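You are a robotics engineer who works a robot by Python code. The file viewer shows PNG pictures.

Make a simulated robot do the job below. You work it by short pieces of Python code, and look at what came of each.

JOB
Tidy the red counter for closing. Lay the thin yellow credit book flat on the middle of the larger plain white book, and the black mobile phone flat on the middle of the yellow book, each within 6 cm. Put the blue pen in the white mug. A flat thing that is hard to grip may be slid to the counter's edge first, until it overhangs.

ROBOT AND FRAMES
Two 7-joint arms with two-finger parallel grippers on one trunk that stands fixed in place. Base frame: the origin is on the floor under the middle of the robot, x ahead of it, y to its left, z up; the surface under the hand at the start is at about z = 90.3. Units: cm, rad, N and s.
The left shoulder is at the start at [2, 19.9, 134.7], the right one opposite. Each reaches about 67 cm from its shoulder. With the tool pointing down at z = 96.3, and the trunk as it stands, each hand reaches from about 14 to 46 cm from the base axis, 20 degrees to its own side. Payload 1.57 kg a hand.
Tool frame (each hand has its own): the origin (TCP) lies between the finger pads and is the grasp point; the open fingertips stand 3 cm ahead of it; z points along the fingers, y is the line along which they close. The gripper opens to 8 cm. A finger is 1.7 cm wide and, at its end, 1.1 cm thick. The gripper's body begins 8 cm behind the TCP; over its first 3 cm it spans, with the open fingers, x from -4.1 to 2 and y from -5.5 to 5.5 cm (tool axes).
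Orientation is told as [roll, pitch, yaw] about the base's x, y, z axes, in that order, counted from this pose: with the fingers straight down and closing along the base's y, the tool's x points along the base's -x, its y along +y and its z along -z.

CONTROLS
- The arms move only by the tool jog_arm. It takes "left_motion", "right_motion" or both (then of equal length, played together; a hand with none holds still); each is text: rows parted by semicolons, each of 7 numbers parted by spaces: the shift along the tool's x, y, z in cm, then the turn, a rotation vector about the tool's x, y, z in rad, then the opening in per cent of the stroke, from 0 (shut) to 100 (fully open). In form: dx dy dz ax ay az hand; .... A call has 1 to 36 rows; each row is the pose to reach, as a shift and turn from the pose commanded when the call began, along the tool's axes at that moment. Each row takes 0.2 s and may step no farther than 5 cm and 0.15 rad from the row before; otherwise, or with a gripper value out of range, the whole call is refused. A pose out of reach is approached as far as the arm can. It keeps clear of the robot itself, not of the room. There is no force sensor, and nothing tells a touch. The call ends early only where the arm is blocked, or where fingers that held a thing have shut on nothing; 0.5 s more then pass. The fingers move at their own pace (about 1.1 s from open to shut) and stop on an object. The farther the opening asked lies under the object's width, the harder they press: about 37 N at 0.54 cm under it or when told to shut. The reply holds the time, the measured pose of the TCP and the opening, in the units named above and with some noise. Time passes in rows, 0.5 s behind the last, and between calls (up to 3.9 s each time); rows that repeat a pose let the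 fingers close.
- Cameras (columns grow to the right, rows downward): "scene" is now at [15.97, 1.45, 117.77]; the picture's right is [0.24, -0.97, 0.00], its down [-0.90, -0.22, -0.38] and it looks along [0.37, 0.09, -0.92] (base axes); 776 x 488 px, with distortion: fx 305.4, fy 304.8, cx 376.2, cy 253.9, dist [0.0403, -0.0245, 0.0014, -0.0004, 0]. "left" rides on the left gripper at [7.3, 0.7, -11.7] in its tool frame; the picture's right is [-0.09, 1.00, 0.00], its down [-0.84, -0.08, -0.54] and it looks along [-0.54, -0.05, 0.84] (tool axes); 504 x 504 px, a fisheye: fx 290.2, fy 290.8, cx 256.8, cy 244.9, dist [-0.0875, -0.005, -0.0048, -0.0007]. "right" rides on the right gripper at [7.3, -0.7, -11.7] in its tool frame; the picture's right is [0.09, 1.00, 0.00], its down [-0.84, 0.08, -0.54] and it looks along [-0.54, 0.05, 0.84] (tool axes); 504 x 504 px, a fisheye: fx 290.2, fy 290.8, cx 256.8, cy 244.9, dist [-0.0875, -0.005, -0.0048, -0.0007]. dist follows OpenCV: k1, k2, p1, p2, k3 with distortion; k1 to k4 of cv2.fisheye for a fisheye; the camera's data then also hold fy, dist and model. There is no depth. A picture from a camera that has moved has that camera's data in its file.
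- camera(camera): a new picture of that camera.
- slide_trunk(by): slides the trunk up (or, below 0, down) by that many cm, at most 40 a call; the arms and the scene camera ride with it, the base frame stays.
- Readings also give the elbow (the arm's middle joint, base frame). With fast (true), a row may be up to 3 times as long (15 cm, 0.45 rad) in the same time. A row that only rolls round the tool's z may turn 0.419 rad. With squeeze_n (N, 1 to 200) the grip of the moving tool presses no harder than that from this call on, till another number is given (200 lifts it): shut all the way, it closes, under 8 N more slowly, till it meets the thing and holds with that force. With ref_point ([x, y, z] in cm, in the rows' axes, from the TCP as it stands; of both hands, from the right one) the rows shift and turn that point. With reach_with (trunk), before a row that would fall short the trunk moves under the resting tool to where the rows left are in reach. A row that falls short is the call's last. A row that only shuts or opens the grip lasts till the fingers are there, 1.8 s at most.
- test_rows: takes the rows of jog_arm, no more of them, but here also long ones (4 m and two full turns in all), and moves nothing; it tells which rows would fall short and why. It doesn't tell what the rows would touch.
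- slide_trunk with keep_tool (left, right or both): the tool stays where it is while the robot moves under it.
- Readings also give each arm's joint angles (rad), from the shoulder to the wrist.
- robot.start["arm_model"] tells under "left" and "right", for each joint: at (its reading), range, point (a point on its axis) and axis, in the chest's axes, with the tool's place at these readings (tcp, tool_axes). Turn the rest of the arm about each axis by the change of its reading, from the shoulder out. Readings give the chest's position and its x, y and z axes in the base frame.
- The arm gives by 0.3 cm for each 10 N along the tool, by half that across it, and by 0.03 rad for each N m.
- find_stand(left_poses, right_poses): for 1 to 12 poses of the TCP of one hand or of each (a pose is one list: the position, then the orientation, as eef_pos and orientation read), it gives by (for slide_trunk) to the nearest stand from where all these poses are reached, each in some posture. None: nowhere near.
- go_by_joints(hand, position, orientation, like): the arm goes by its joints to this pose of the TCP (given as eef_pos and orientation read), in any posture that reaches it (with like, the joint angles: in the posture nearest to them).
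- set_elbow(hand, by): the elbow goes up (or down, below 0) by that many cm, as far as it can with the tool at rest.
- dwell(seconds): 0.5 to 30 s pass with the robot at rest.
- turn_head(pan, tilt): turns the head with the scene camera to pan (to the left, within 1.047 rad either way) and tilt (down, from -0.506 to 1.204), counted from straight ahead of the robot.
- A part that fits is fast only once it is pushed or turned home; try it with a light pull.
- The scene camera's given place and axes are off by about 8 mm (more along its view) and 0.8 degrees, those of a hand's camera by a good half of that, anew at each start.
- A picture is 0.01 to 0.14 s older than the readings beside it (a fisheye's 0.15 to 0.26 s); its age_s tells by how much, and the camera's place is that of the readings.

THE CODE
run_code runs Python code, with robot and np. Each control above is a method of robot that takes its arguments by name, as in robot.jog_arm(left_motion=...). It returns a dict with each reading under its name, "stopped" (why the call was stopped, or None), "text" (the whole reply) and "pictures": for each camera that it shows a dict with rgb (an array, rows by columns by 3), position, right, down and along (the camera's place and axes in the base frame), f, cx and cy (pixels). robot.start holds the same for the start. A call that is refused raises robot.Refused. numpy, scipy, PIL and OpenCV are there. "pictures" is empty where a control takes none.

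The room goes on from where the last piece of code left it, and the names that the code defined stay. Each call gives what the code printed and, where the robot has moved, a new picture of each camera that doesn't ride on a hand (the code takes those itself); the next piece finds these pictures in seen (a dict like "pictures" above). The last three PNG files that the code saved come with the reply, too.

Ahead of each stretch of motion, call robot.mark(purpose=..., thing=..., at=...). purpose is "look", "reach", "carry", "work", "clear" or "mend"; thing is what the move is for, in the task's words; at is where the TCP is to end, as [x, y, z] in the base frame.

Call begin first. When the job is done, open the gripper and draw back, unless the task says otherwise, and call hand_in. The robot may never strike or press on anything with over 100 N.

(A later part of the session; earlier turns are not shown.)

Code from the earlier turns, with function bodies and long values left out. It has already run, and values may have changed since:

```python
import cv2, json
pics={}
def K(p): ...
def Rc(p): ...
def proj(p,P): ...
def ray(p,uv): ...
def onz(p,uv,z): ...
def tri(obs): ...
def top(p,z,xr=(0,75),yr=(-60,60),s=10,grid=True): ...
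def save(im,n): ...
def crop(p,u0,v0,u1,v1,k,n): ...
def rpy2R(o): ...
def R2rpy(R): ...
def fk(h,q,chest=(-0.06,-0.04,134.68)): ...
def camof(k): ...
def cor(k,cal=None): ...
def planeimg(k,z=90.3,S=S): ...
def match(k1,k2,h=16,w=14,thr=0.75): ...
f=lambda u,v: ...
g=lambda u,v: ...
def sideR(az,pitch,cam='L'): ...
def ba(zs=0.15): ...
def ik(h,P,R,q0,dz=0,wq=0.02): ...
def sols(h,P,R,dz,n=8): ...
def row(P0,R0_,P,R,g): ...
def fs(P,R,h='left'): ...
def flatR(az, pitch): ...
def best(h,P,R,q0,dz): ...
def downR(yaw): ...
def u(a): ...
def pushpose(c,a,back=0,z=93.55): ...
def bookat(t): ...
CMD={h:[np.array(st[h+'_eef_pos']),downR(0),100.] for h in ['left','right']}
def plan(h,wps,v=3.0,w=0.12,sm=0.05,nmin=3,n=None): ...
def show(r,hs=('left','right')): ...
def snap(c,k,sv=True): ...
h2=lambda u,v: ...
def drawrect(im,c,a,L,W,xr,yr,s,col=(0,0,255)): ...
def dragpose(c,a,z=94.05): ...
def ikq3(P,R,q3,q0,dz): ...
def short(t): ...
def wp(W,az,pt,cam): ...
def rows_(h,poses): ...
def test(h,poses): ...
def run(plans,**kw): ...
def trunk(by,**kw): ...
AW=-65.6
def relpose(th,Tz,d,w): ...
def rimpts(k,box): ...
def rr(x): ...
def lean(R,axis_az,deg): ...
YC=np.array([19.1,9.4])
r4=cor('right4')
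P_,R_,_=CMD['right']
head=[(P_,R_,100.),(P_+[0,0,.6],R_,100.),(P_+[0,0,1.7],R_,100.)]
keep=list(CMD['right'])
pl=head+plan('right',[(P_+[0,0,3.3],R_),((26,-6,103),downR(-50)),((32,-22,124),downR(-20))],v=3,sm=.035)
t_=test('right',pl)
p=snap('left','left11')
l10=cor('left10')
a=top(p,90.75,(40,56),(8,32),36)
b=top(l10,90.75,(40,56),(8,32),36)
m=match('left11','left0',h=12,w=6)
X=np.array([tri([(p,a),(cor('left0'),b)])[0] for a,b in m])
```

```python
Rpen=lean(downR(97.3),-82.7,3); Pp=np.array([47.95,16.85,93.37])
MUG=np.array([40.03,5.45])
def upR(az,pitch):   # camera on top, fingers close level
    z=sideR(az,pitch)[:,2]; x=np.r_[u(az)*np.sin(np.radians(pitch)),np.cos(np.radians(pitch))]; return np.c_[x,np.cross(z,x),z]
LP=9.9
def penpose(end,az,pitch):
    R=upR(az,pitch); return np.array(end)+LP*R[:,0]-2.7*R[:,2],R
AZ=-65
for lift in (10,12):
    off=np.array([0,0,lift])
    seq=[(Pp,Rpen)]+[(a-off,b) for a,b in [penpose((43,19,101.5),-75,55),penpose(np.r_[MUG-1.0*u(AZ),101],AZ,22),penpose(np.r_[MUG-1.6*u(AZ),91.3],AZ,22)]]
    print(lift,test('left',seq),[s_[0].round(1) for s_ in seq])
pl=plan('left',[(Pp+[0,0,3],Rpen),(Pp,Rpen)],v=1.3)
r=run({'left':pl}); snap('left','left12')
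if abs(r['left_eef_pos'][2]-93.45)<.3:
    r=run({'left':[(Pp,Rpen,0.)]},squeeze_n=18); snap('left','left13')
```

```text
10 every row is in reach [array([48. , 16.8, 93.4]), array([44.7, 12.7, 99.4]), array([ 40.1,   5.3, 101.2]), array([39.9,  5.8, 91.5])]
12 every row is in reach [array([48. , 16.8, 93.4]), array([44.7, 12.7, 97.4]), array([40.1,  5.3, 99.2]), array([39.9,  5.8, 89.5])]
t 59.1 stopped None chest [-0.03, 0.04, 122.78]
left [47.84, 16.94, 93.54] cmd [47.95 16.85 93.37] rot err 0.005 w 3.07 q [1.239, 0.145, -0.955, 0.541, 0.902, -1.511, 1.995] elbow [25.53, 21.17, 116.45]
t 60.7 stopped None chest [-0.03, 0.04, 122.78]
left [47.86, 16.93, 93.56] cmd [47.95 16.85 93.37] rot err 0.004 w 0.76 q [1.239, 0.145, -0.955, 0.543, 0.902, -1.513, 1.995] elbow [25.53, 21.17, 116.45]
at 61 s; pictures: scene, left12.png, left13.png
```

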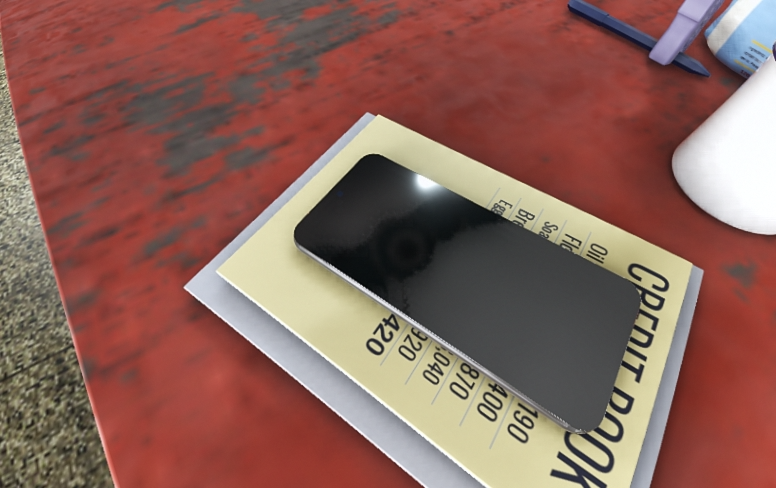

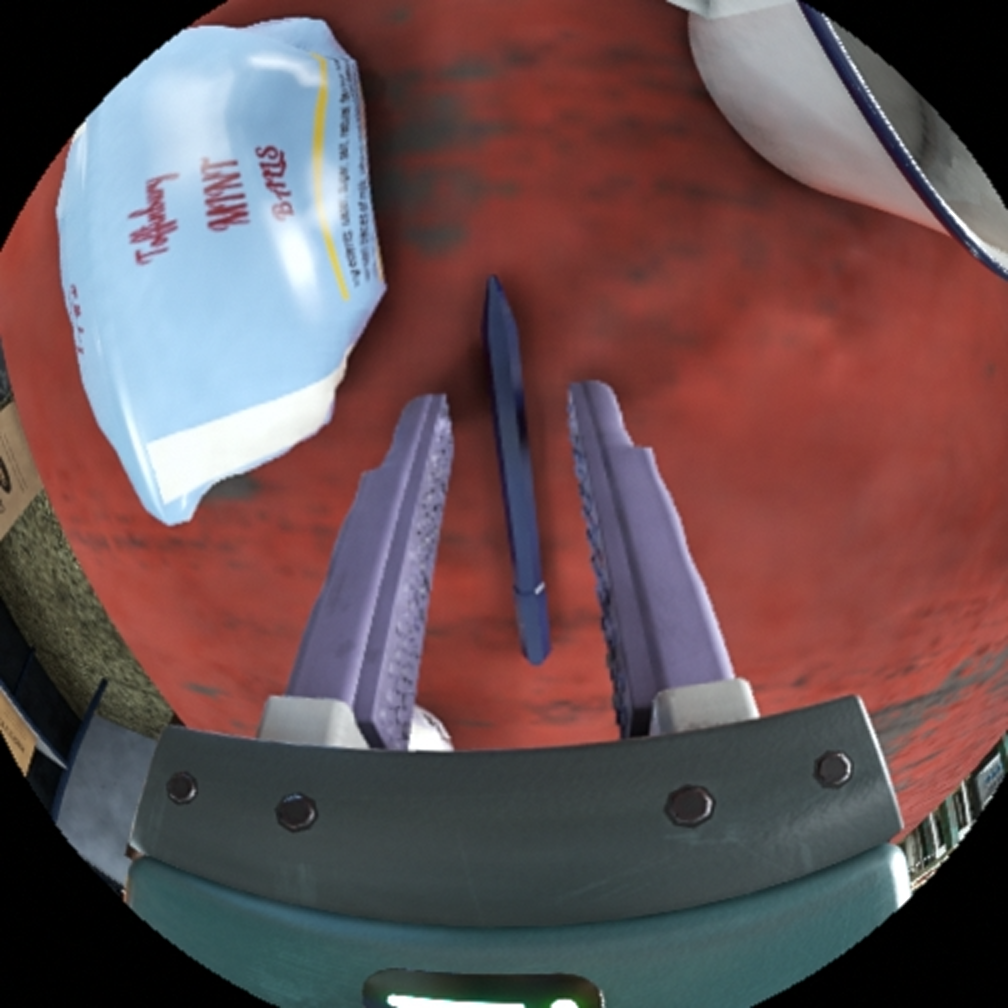

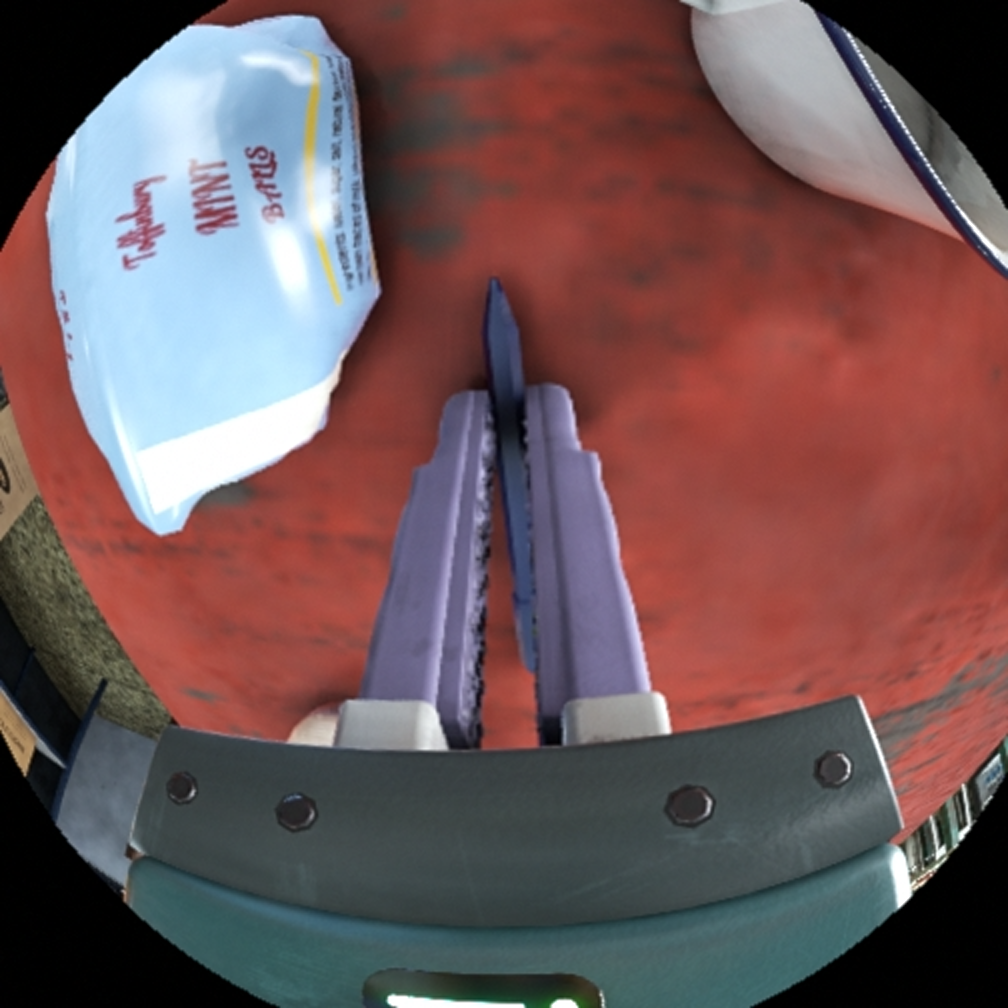

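```python
robot.mark(purpose="carry",thing="blue pen",at=[39.9,5.8,101.5])
r=trunk(12); p=snap('left','left14'); ps=snap('scene','s11',False); pr_=snap('right','right5')
```

```text
t 62.9 stopped None chest [0.01, -0.03, 134.73]
left [47.89, 17.0, 105.4] cmd [ 47.95  16.85 105.37] rot err 0.004 w 0.76 q [1.239, 0.145, -0.96, 0.541, 0.906, -1.508, 1.993] elbow [25.2, 21.39, 128.31]
right [31.94, -22.02, 117.77] cmd [ 32. -22. 118.] rot err 0.005 w 8.02 q [1.457, 0.963, -1.255, 1.936, 1.592, -1.805, 1.316] elbow [17.87, -38.31, 133.65]
at 63 s; pictures: scene, left14.png, right5.png
```

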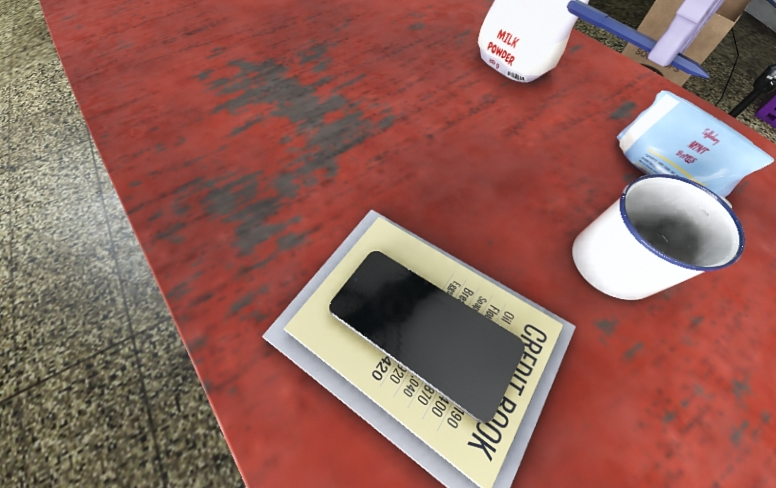

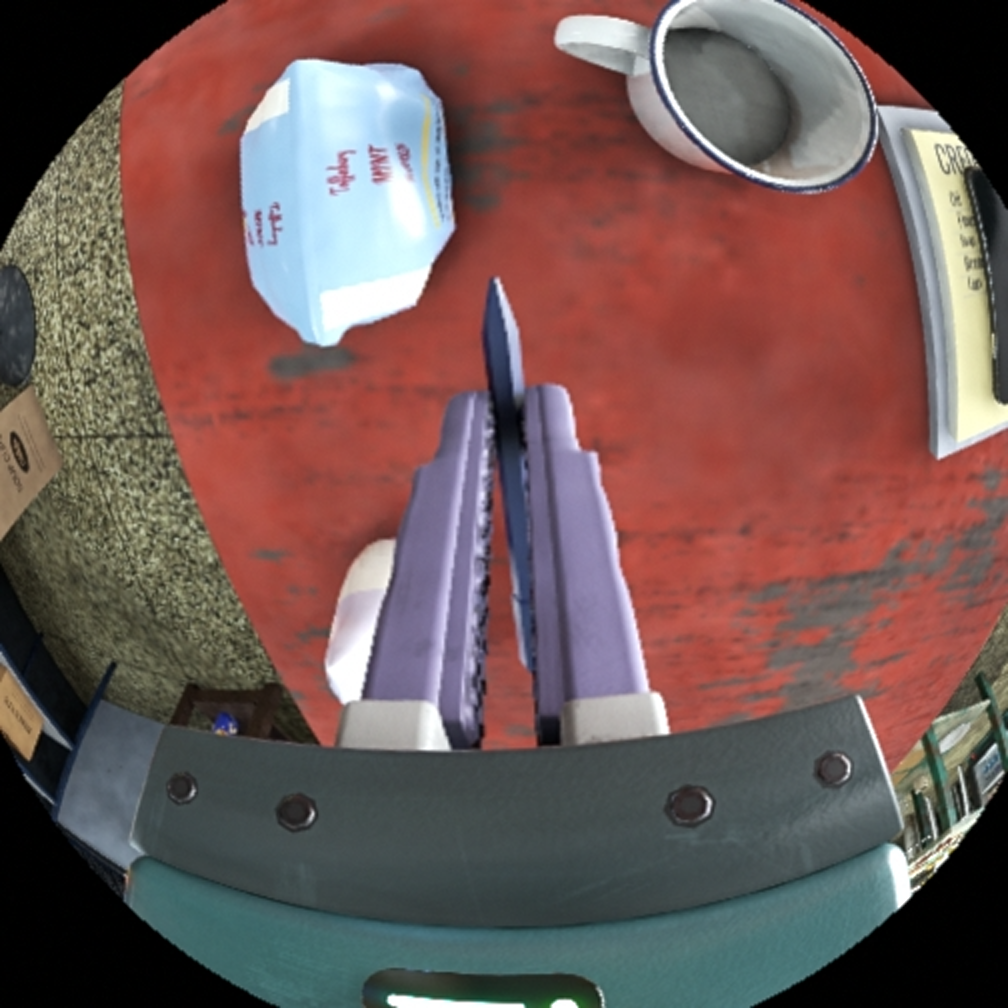

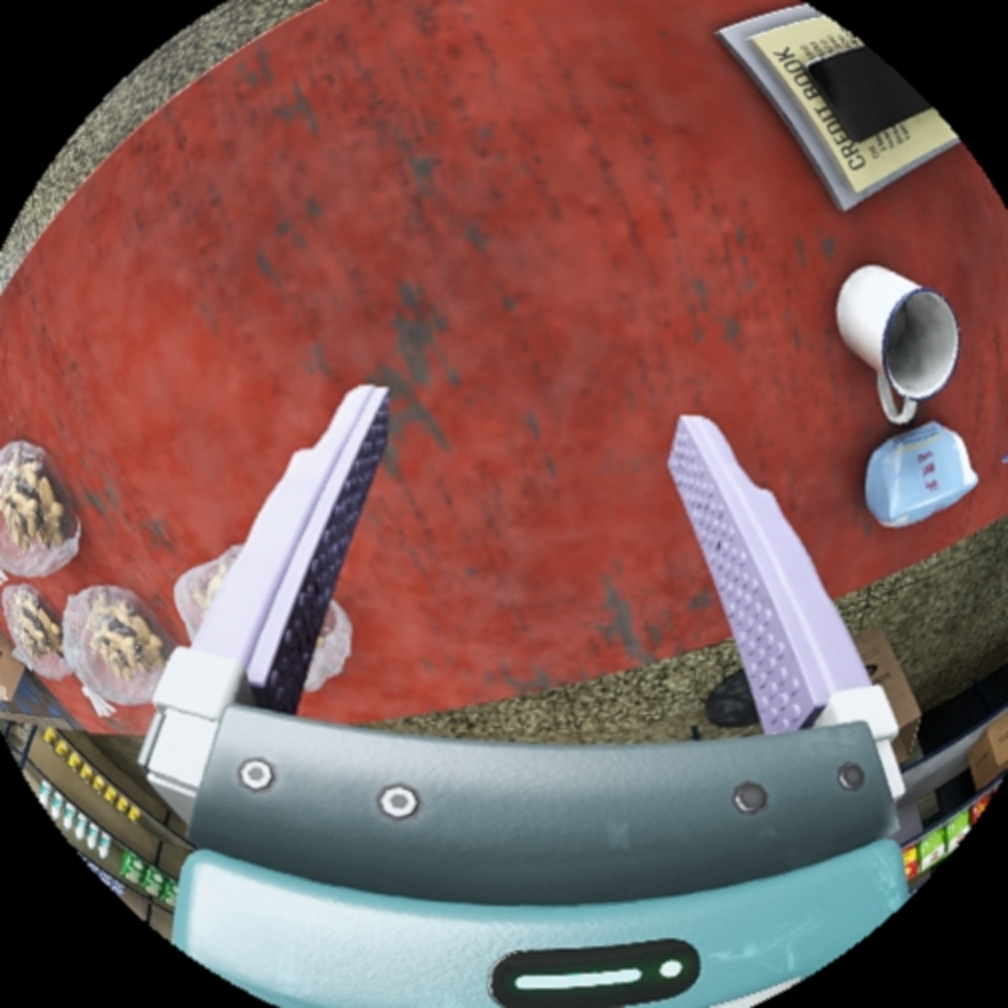

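```python
over=penpose(np.r_[MUG-1.2*u(AZ),100.3],AZ,22); inn=penpose(np.r_[MUG-1.6*u(AZ),91.3],AZ,22)
pl=plan('left',[penpose((43,17.5,102.5),-74,52),penpose(np.r_[MUG-2*u(AZ),101.8],AZ,24),over],v=2,w=.1,sm=.06)
t_=test('left',pl+[inn]); print(len(pl),t_,'lowest pen end',min((p_[0]+p_[1]@[-LP,0,2.7])[2] for p_ in pl))
if t_.startswith('every'):
    r=run({'left':pl}); p=snap('left','left15'); ps=snap('scene','s12',False); pr_=snap('right','right6')
    e=over[0]+over[1]@[-LP,0,2.7]; print(proj(ps,e),proj(pr_,e)*2)
```

```text
15 every row is in reach lowest pen end 100.30000000000001
t 66.3 stopped None chest [0.01, -0.03, 134.73]
left [40.05, 5.67, 110.58] cmd [ 40.03   5.45 110.49] rot err 0.005 w 0.76 q [0.309, 0.469, -0.333, 1.707, 1.429, -0.99, 2.218] elbow [10.68, 30.07, 114.84]
[[690.47577153 191.612329  ]] [[948.85142573 351.23748081]]
at 66 s; pictures: scene, left15.png, right6.png
```

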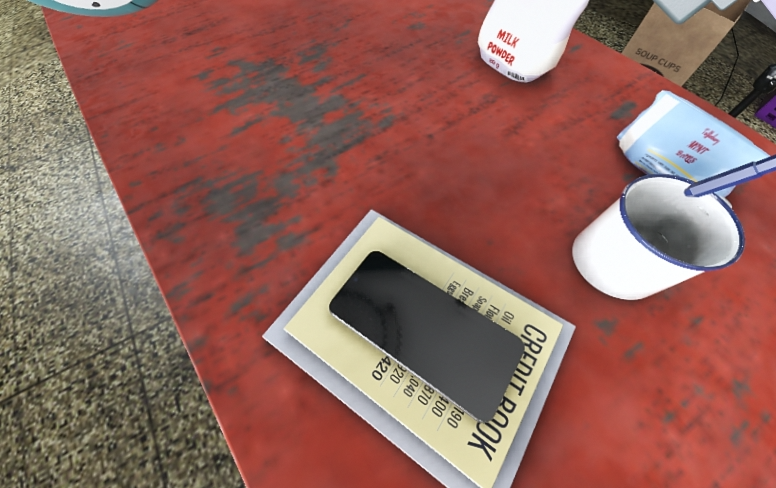

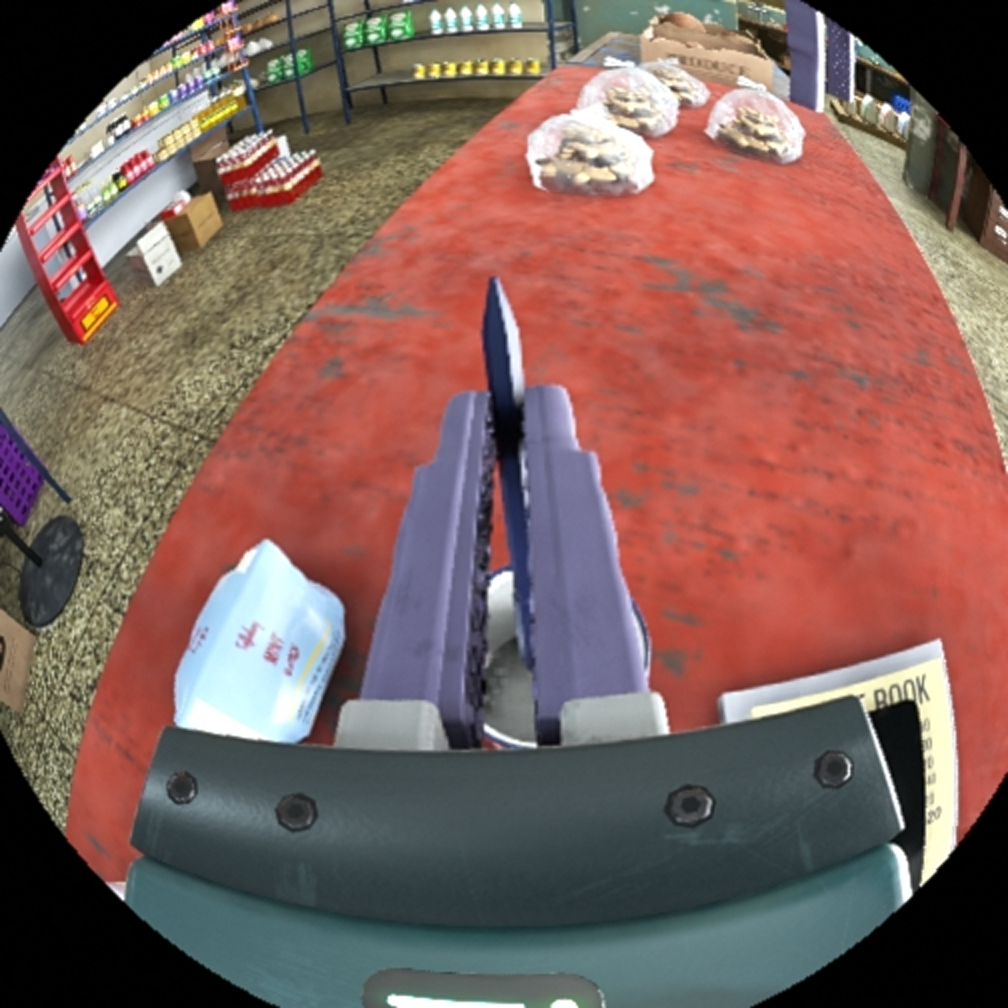

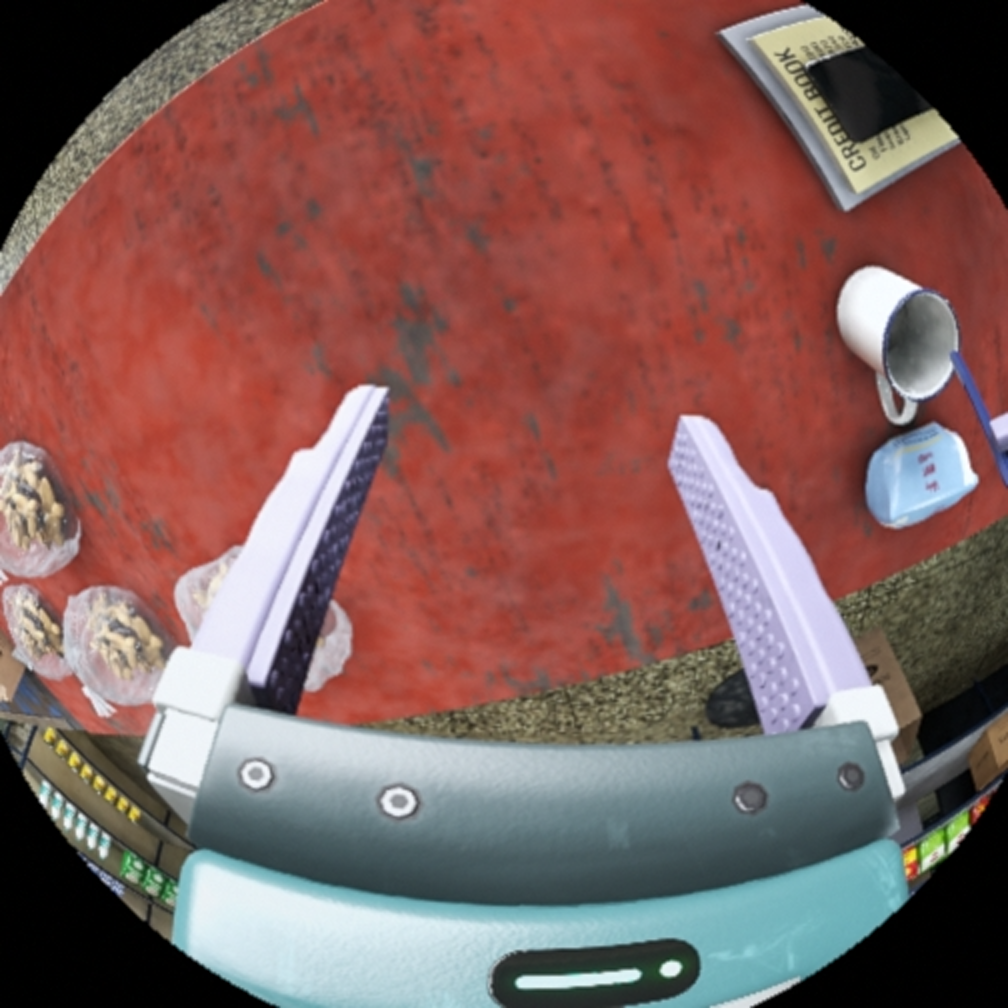

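```python
print(tri([(ps,(686,192.5)),(pr_,h2(953,352))]))
inn=penpose(np.r_[MUG-1.4*u(AZ),91.25],AZ,29)
pl=plan('left',[inn],v=1.3)
t_=test('left',pl); print(len(pl),t_,inn[0])
if t_.startswith('every'):
    r=run({'left':pl}); snap('scene','s13')
    if not r['stopped'] and np.linalg.norm(np.array(r['left_eef_pos'])-inn[0])<.5:
        Pend=np.array([36,22,113.])
        robot.mark(purpose="clear",thing="blue pen",at=[36,22,113])
        first=(inn[0],inn[1],45.); keep=list(CMD['left']); CMD['left']=list(first)
        pl=[first]+plan('left',[(inn[0]-5*inn[1][:,2]+[0,0,1],inn[1],60),(Pend,upR(AZ,50),100)],v=2.4); CMD['left']=keep
        print(test('left',pl))
        r=run({'left':pl}); snap('left','left16'); snap('right','right7')
```

```text
(array([ 39.42,   6.75, 100.32]), [0.18, 0.18])
9 every row is in reach [ 40.46873778   4.50912379 101.21772108]
t 68.6 stopped None chest [0.01, -0.03, 134.73]
left [40.53, 4.68, 101.27] cmd [ 40.47   4.51 101.22] rot err 0.003 w 0.76 q [0.319, 0.361, -0.424, 1.403, 1.367, -0.92, 2.007] elbow [11.55, 27.04, 113.84]
every row is in reach
t 71.8 stopped None chest [0.01, -0.03, 134.73]
left [36.1, 22.1, 113.21] cmd [ 36.  22. 113.] rot err 0.003 w 7.78 q [0.379, 0.965, -0.187, 1.834, 1.543, -1.415, 2.405] elbow [9.45, 39.28, 122.68]
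at 72 s; pictures: scene, s13.png, left16.png, right7.png
```

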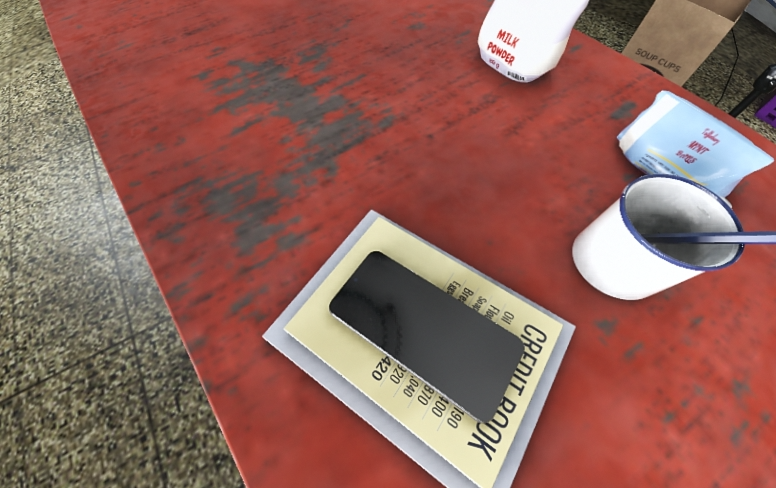

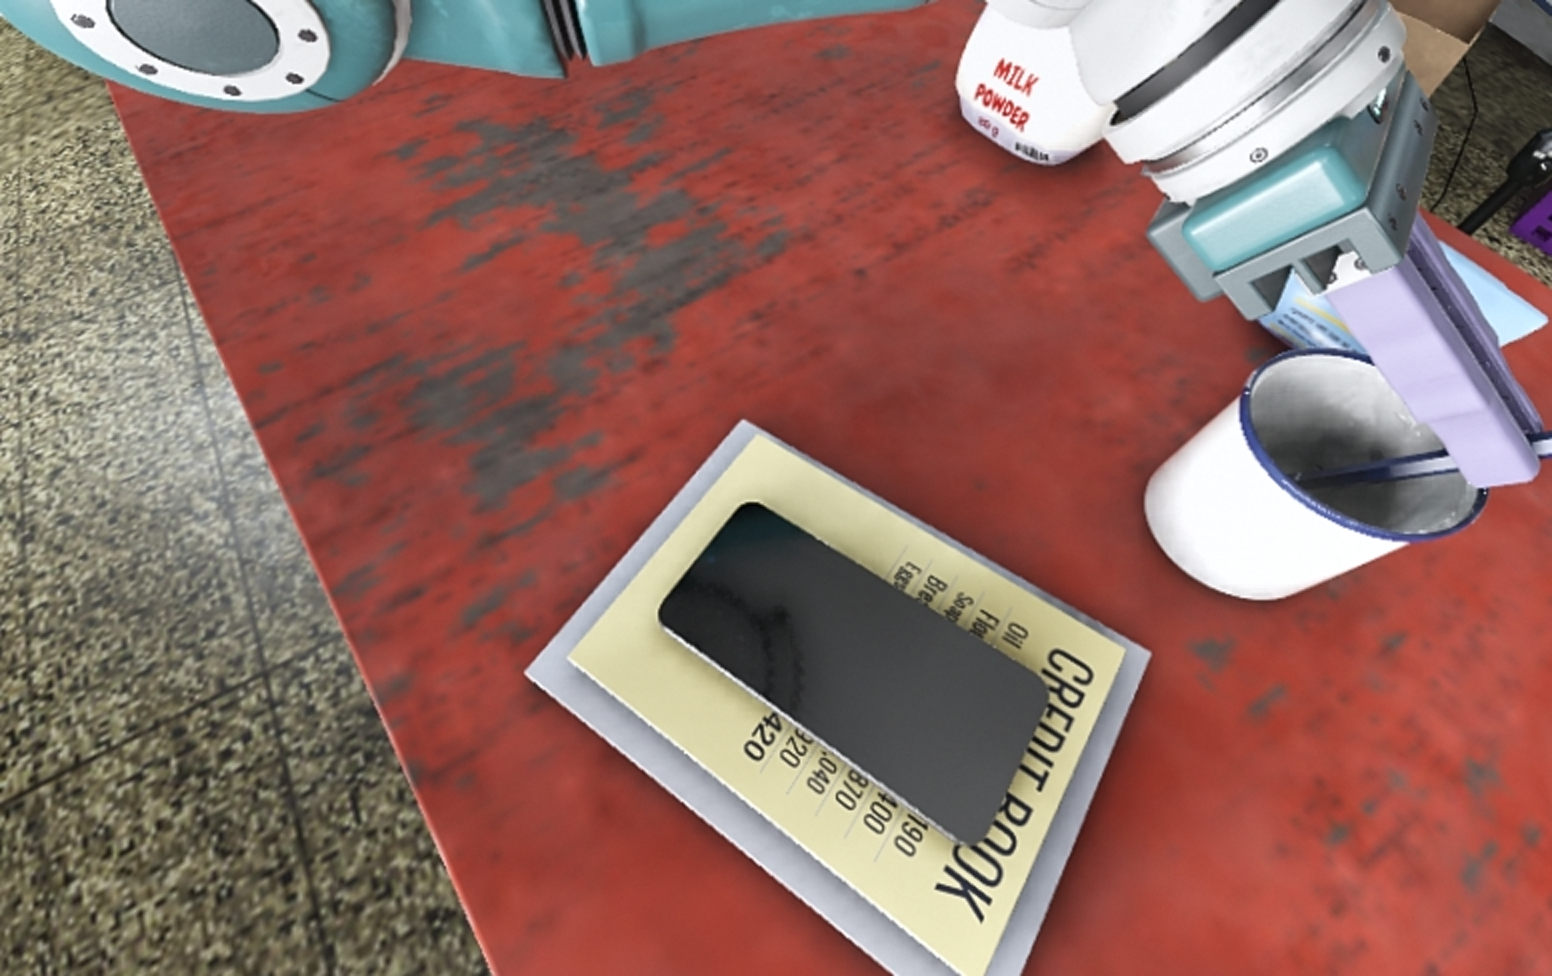

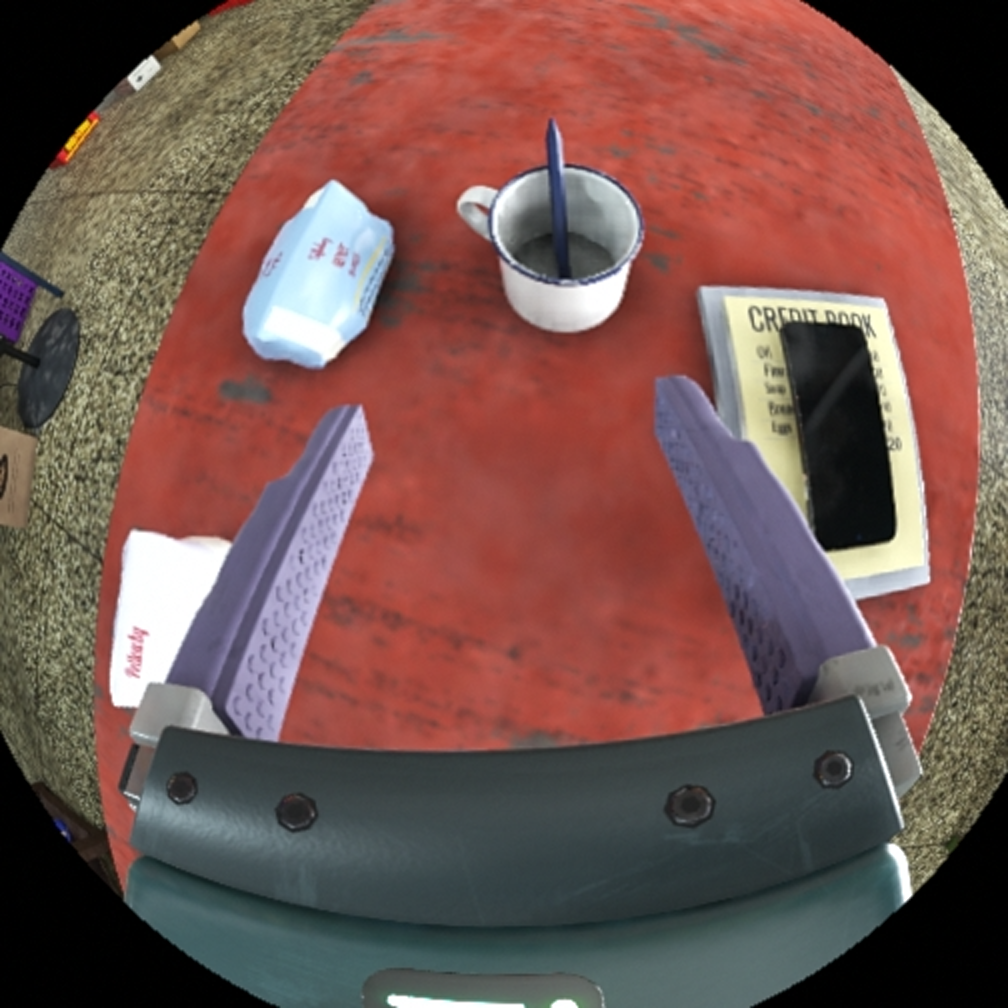

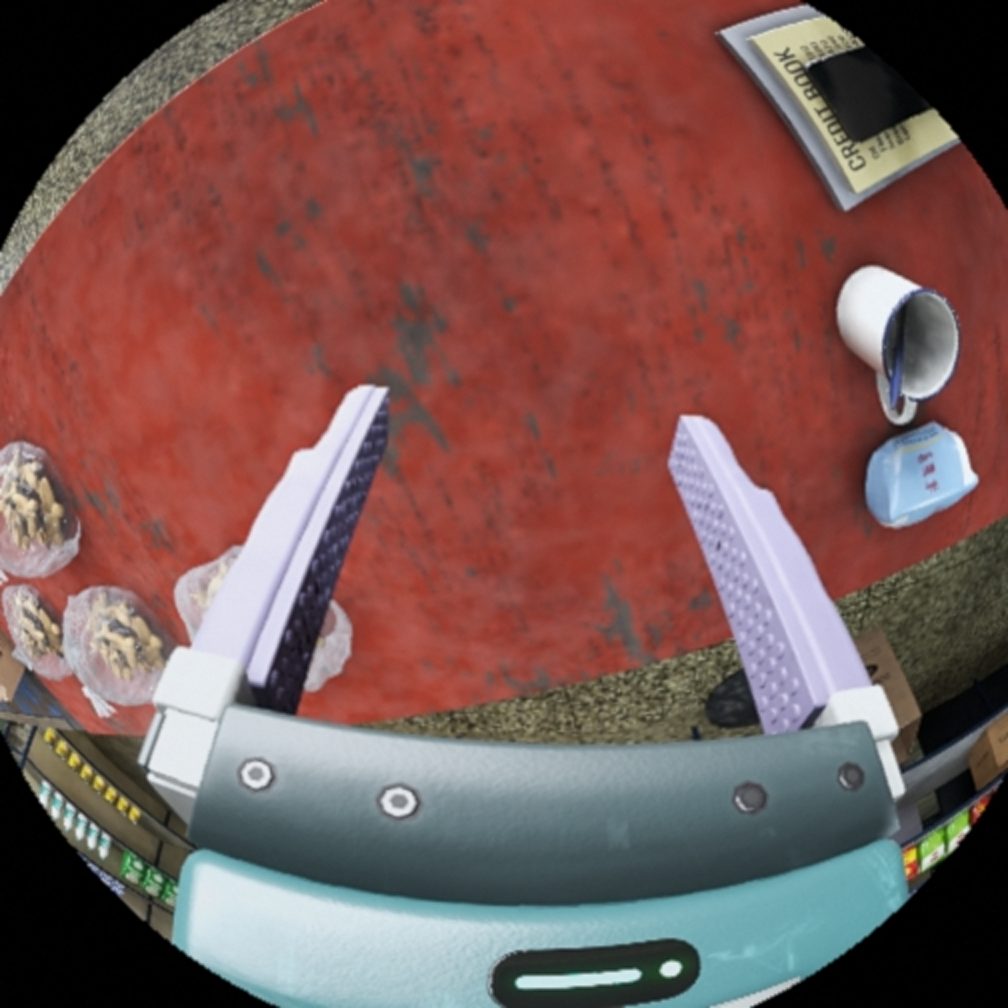

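```python
ps=snap('scene','s14',False)
w=onz(ps,[(262.5,336.5),(575.5,326.5)],91.4).mean(0)
Q=onz(ps,[(283.5,329),(562,323)],92.6); y=Q.mean(0)
im=pics['s14']['rgb'].astype(int); m=((im.max(2)<105)&(abs(im[...,0]-im[...,2])<22)).astype(np.uint8); m[:240]=0;m[:,:320]=0;m[:,535:]=0
m=cv2.morphologyEx(m,cv2.MORPH_OPEN,np.ones((7,7),np.uint8)); c=max(cv2.findContours(m,0,1)[0],key=cv2.contourArea)[:,0]
rect=cv2.minAreaRect(onz(ps,c,93.4)[:,:2].astype(np.float32))
print('white',w,'yellow',y,np.linalg.norm(Q[0]-Q[1]),'phone',rect)
print('offsets',np.linalg.norm((y-w)[:2]),np.linalg.norm(np.array(rect[0])-y[:2]))
save(np.vstack([pics['s1']['rgb'],pics['s14']['rgb']]),'cmp.png')
```

```text
white [18.93809467  9.23680728 91.4       ] yellow [19.16362587  9.30167478 92.6       ] 23.35037037904503 phone ((19.21063804626465, 9.256060600280762), (7.307014465332031, 15.046547889709473), 24.662979125976562)
offsets 0.23467448426570311 0.06550418207485946
at 72 s; pictures: cmp.png
```

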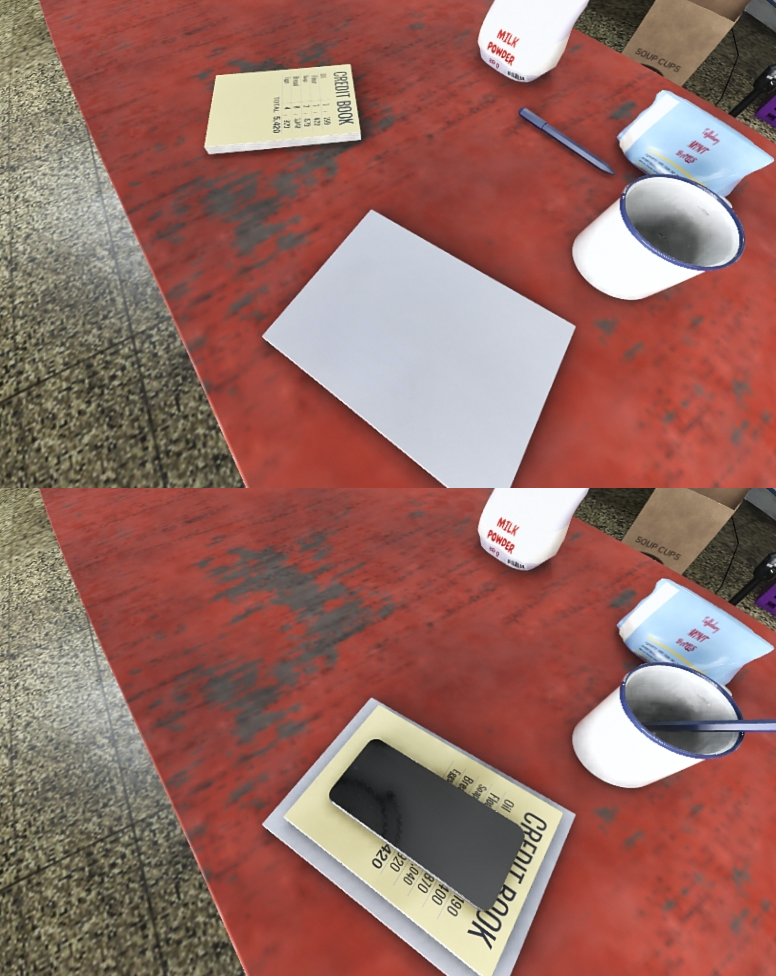

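Request:
hand_in()

```text
Handed in.
```

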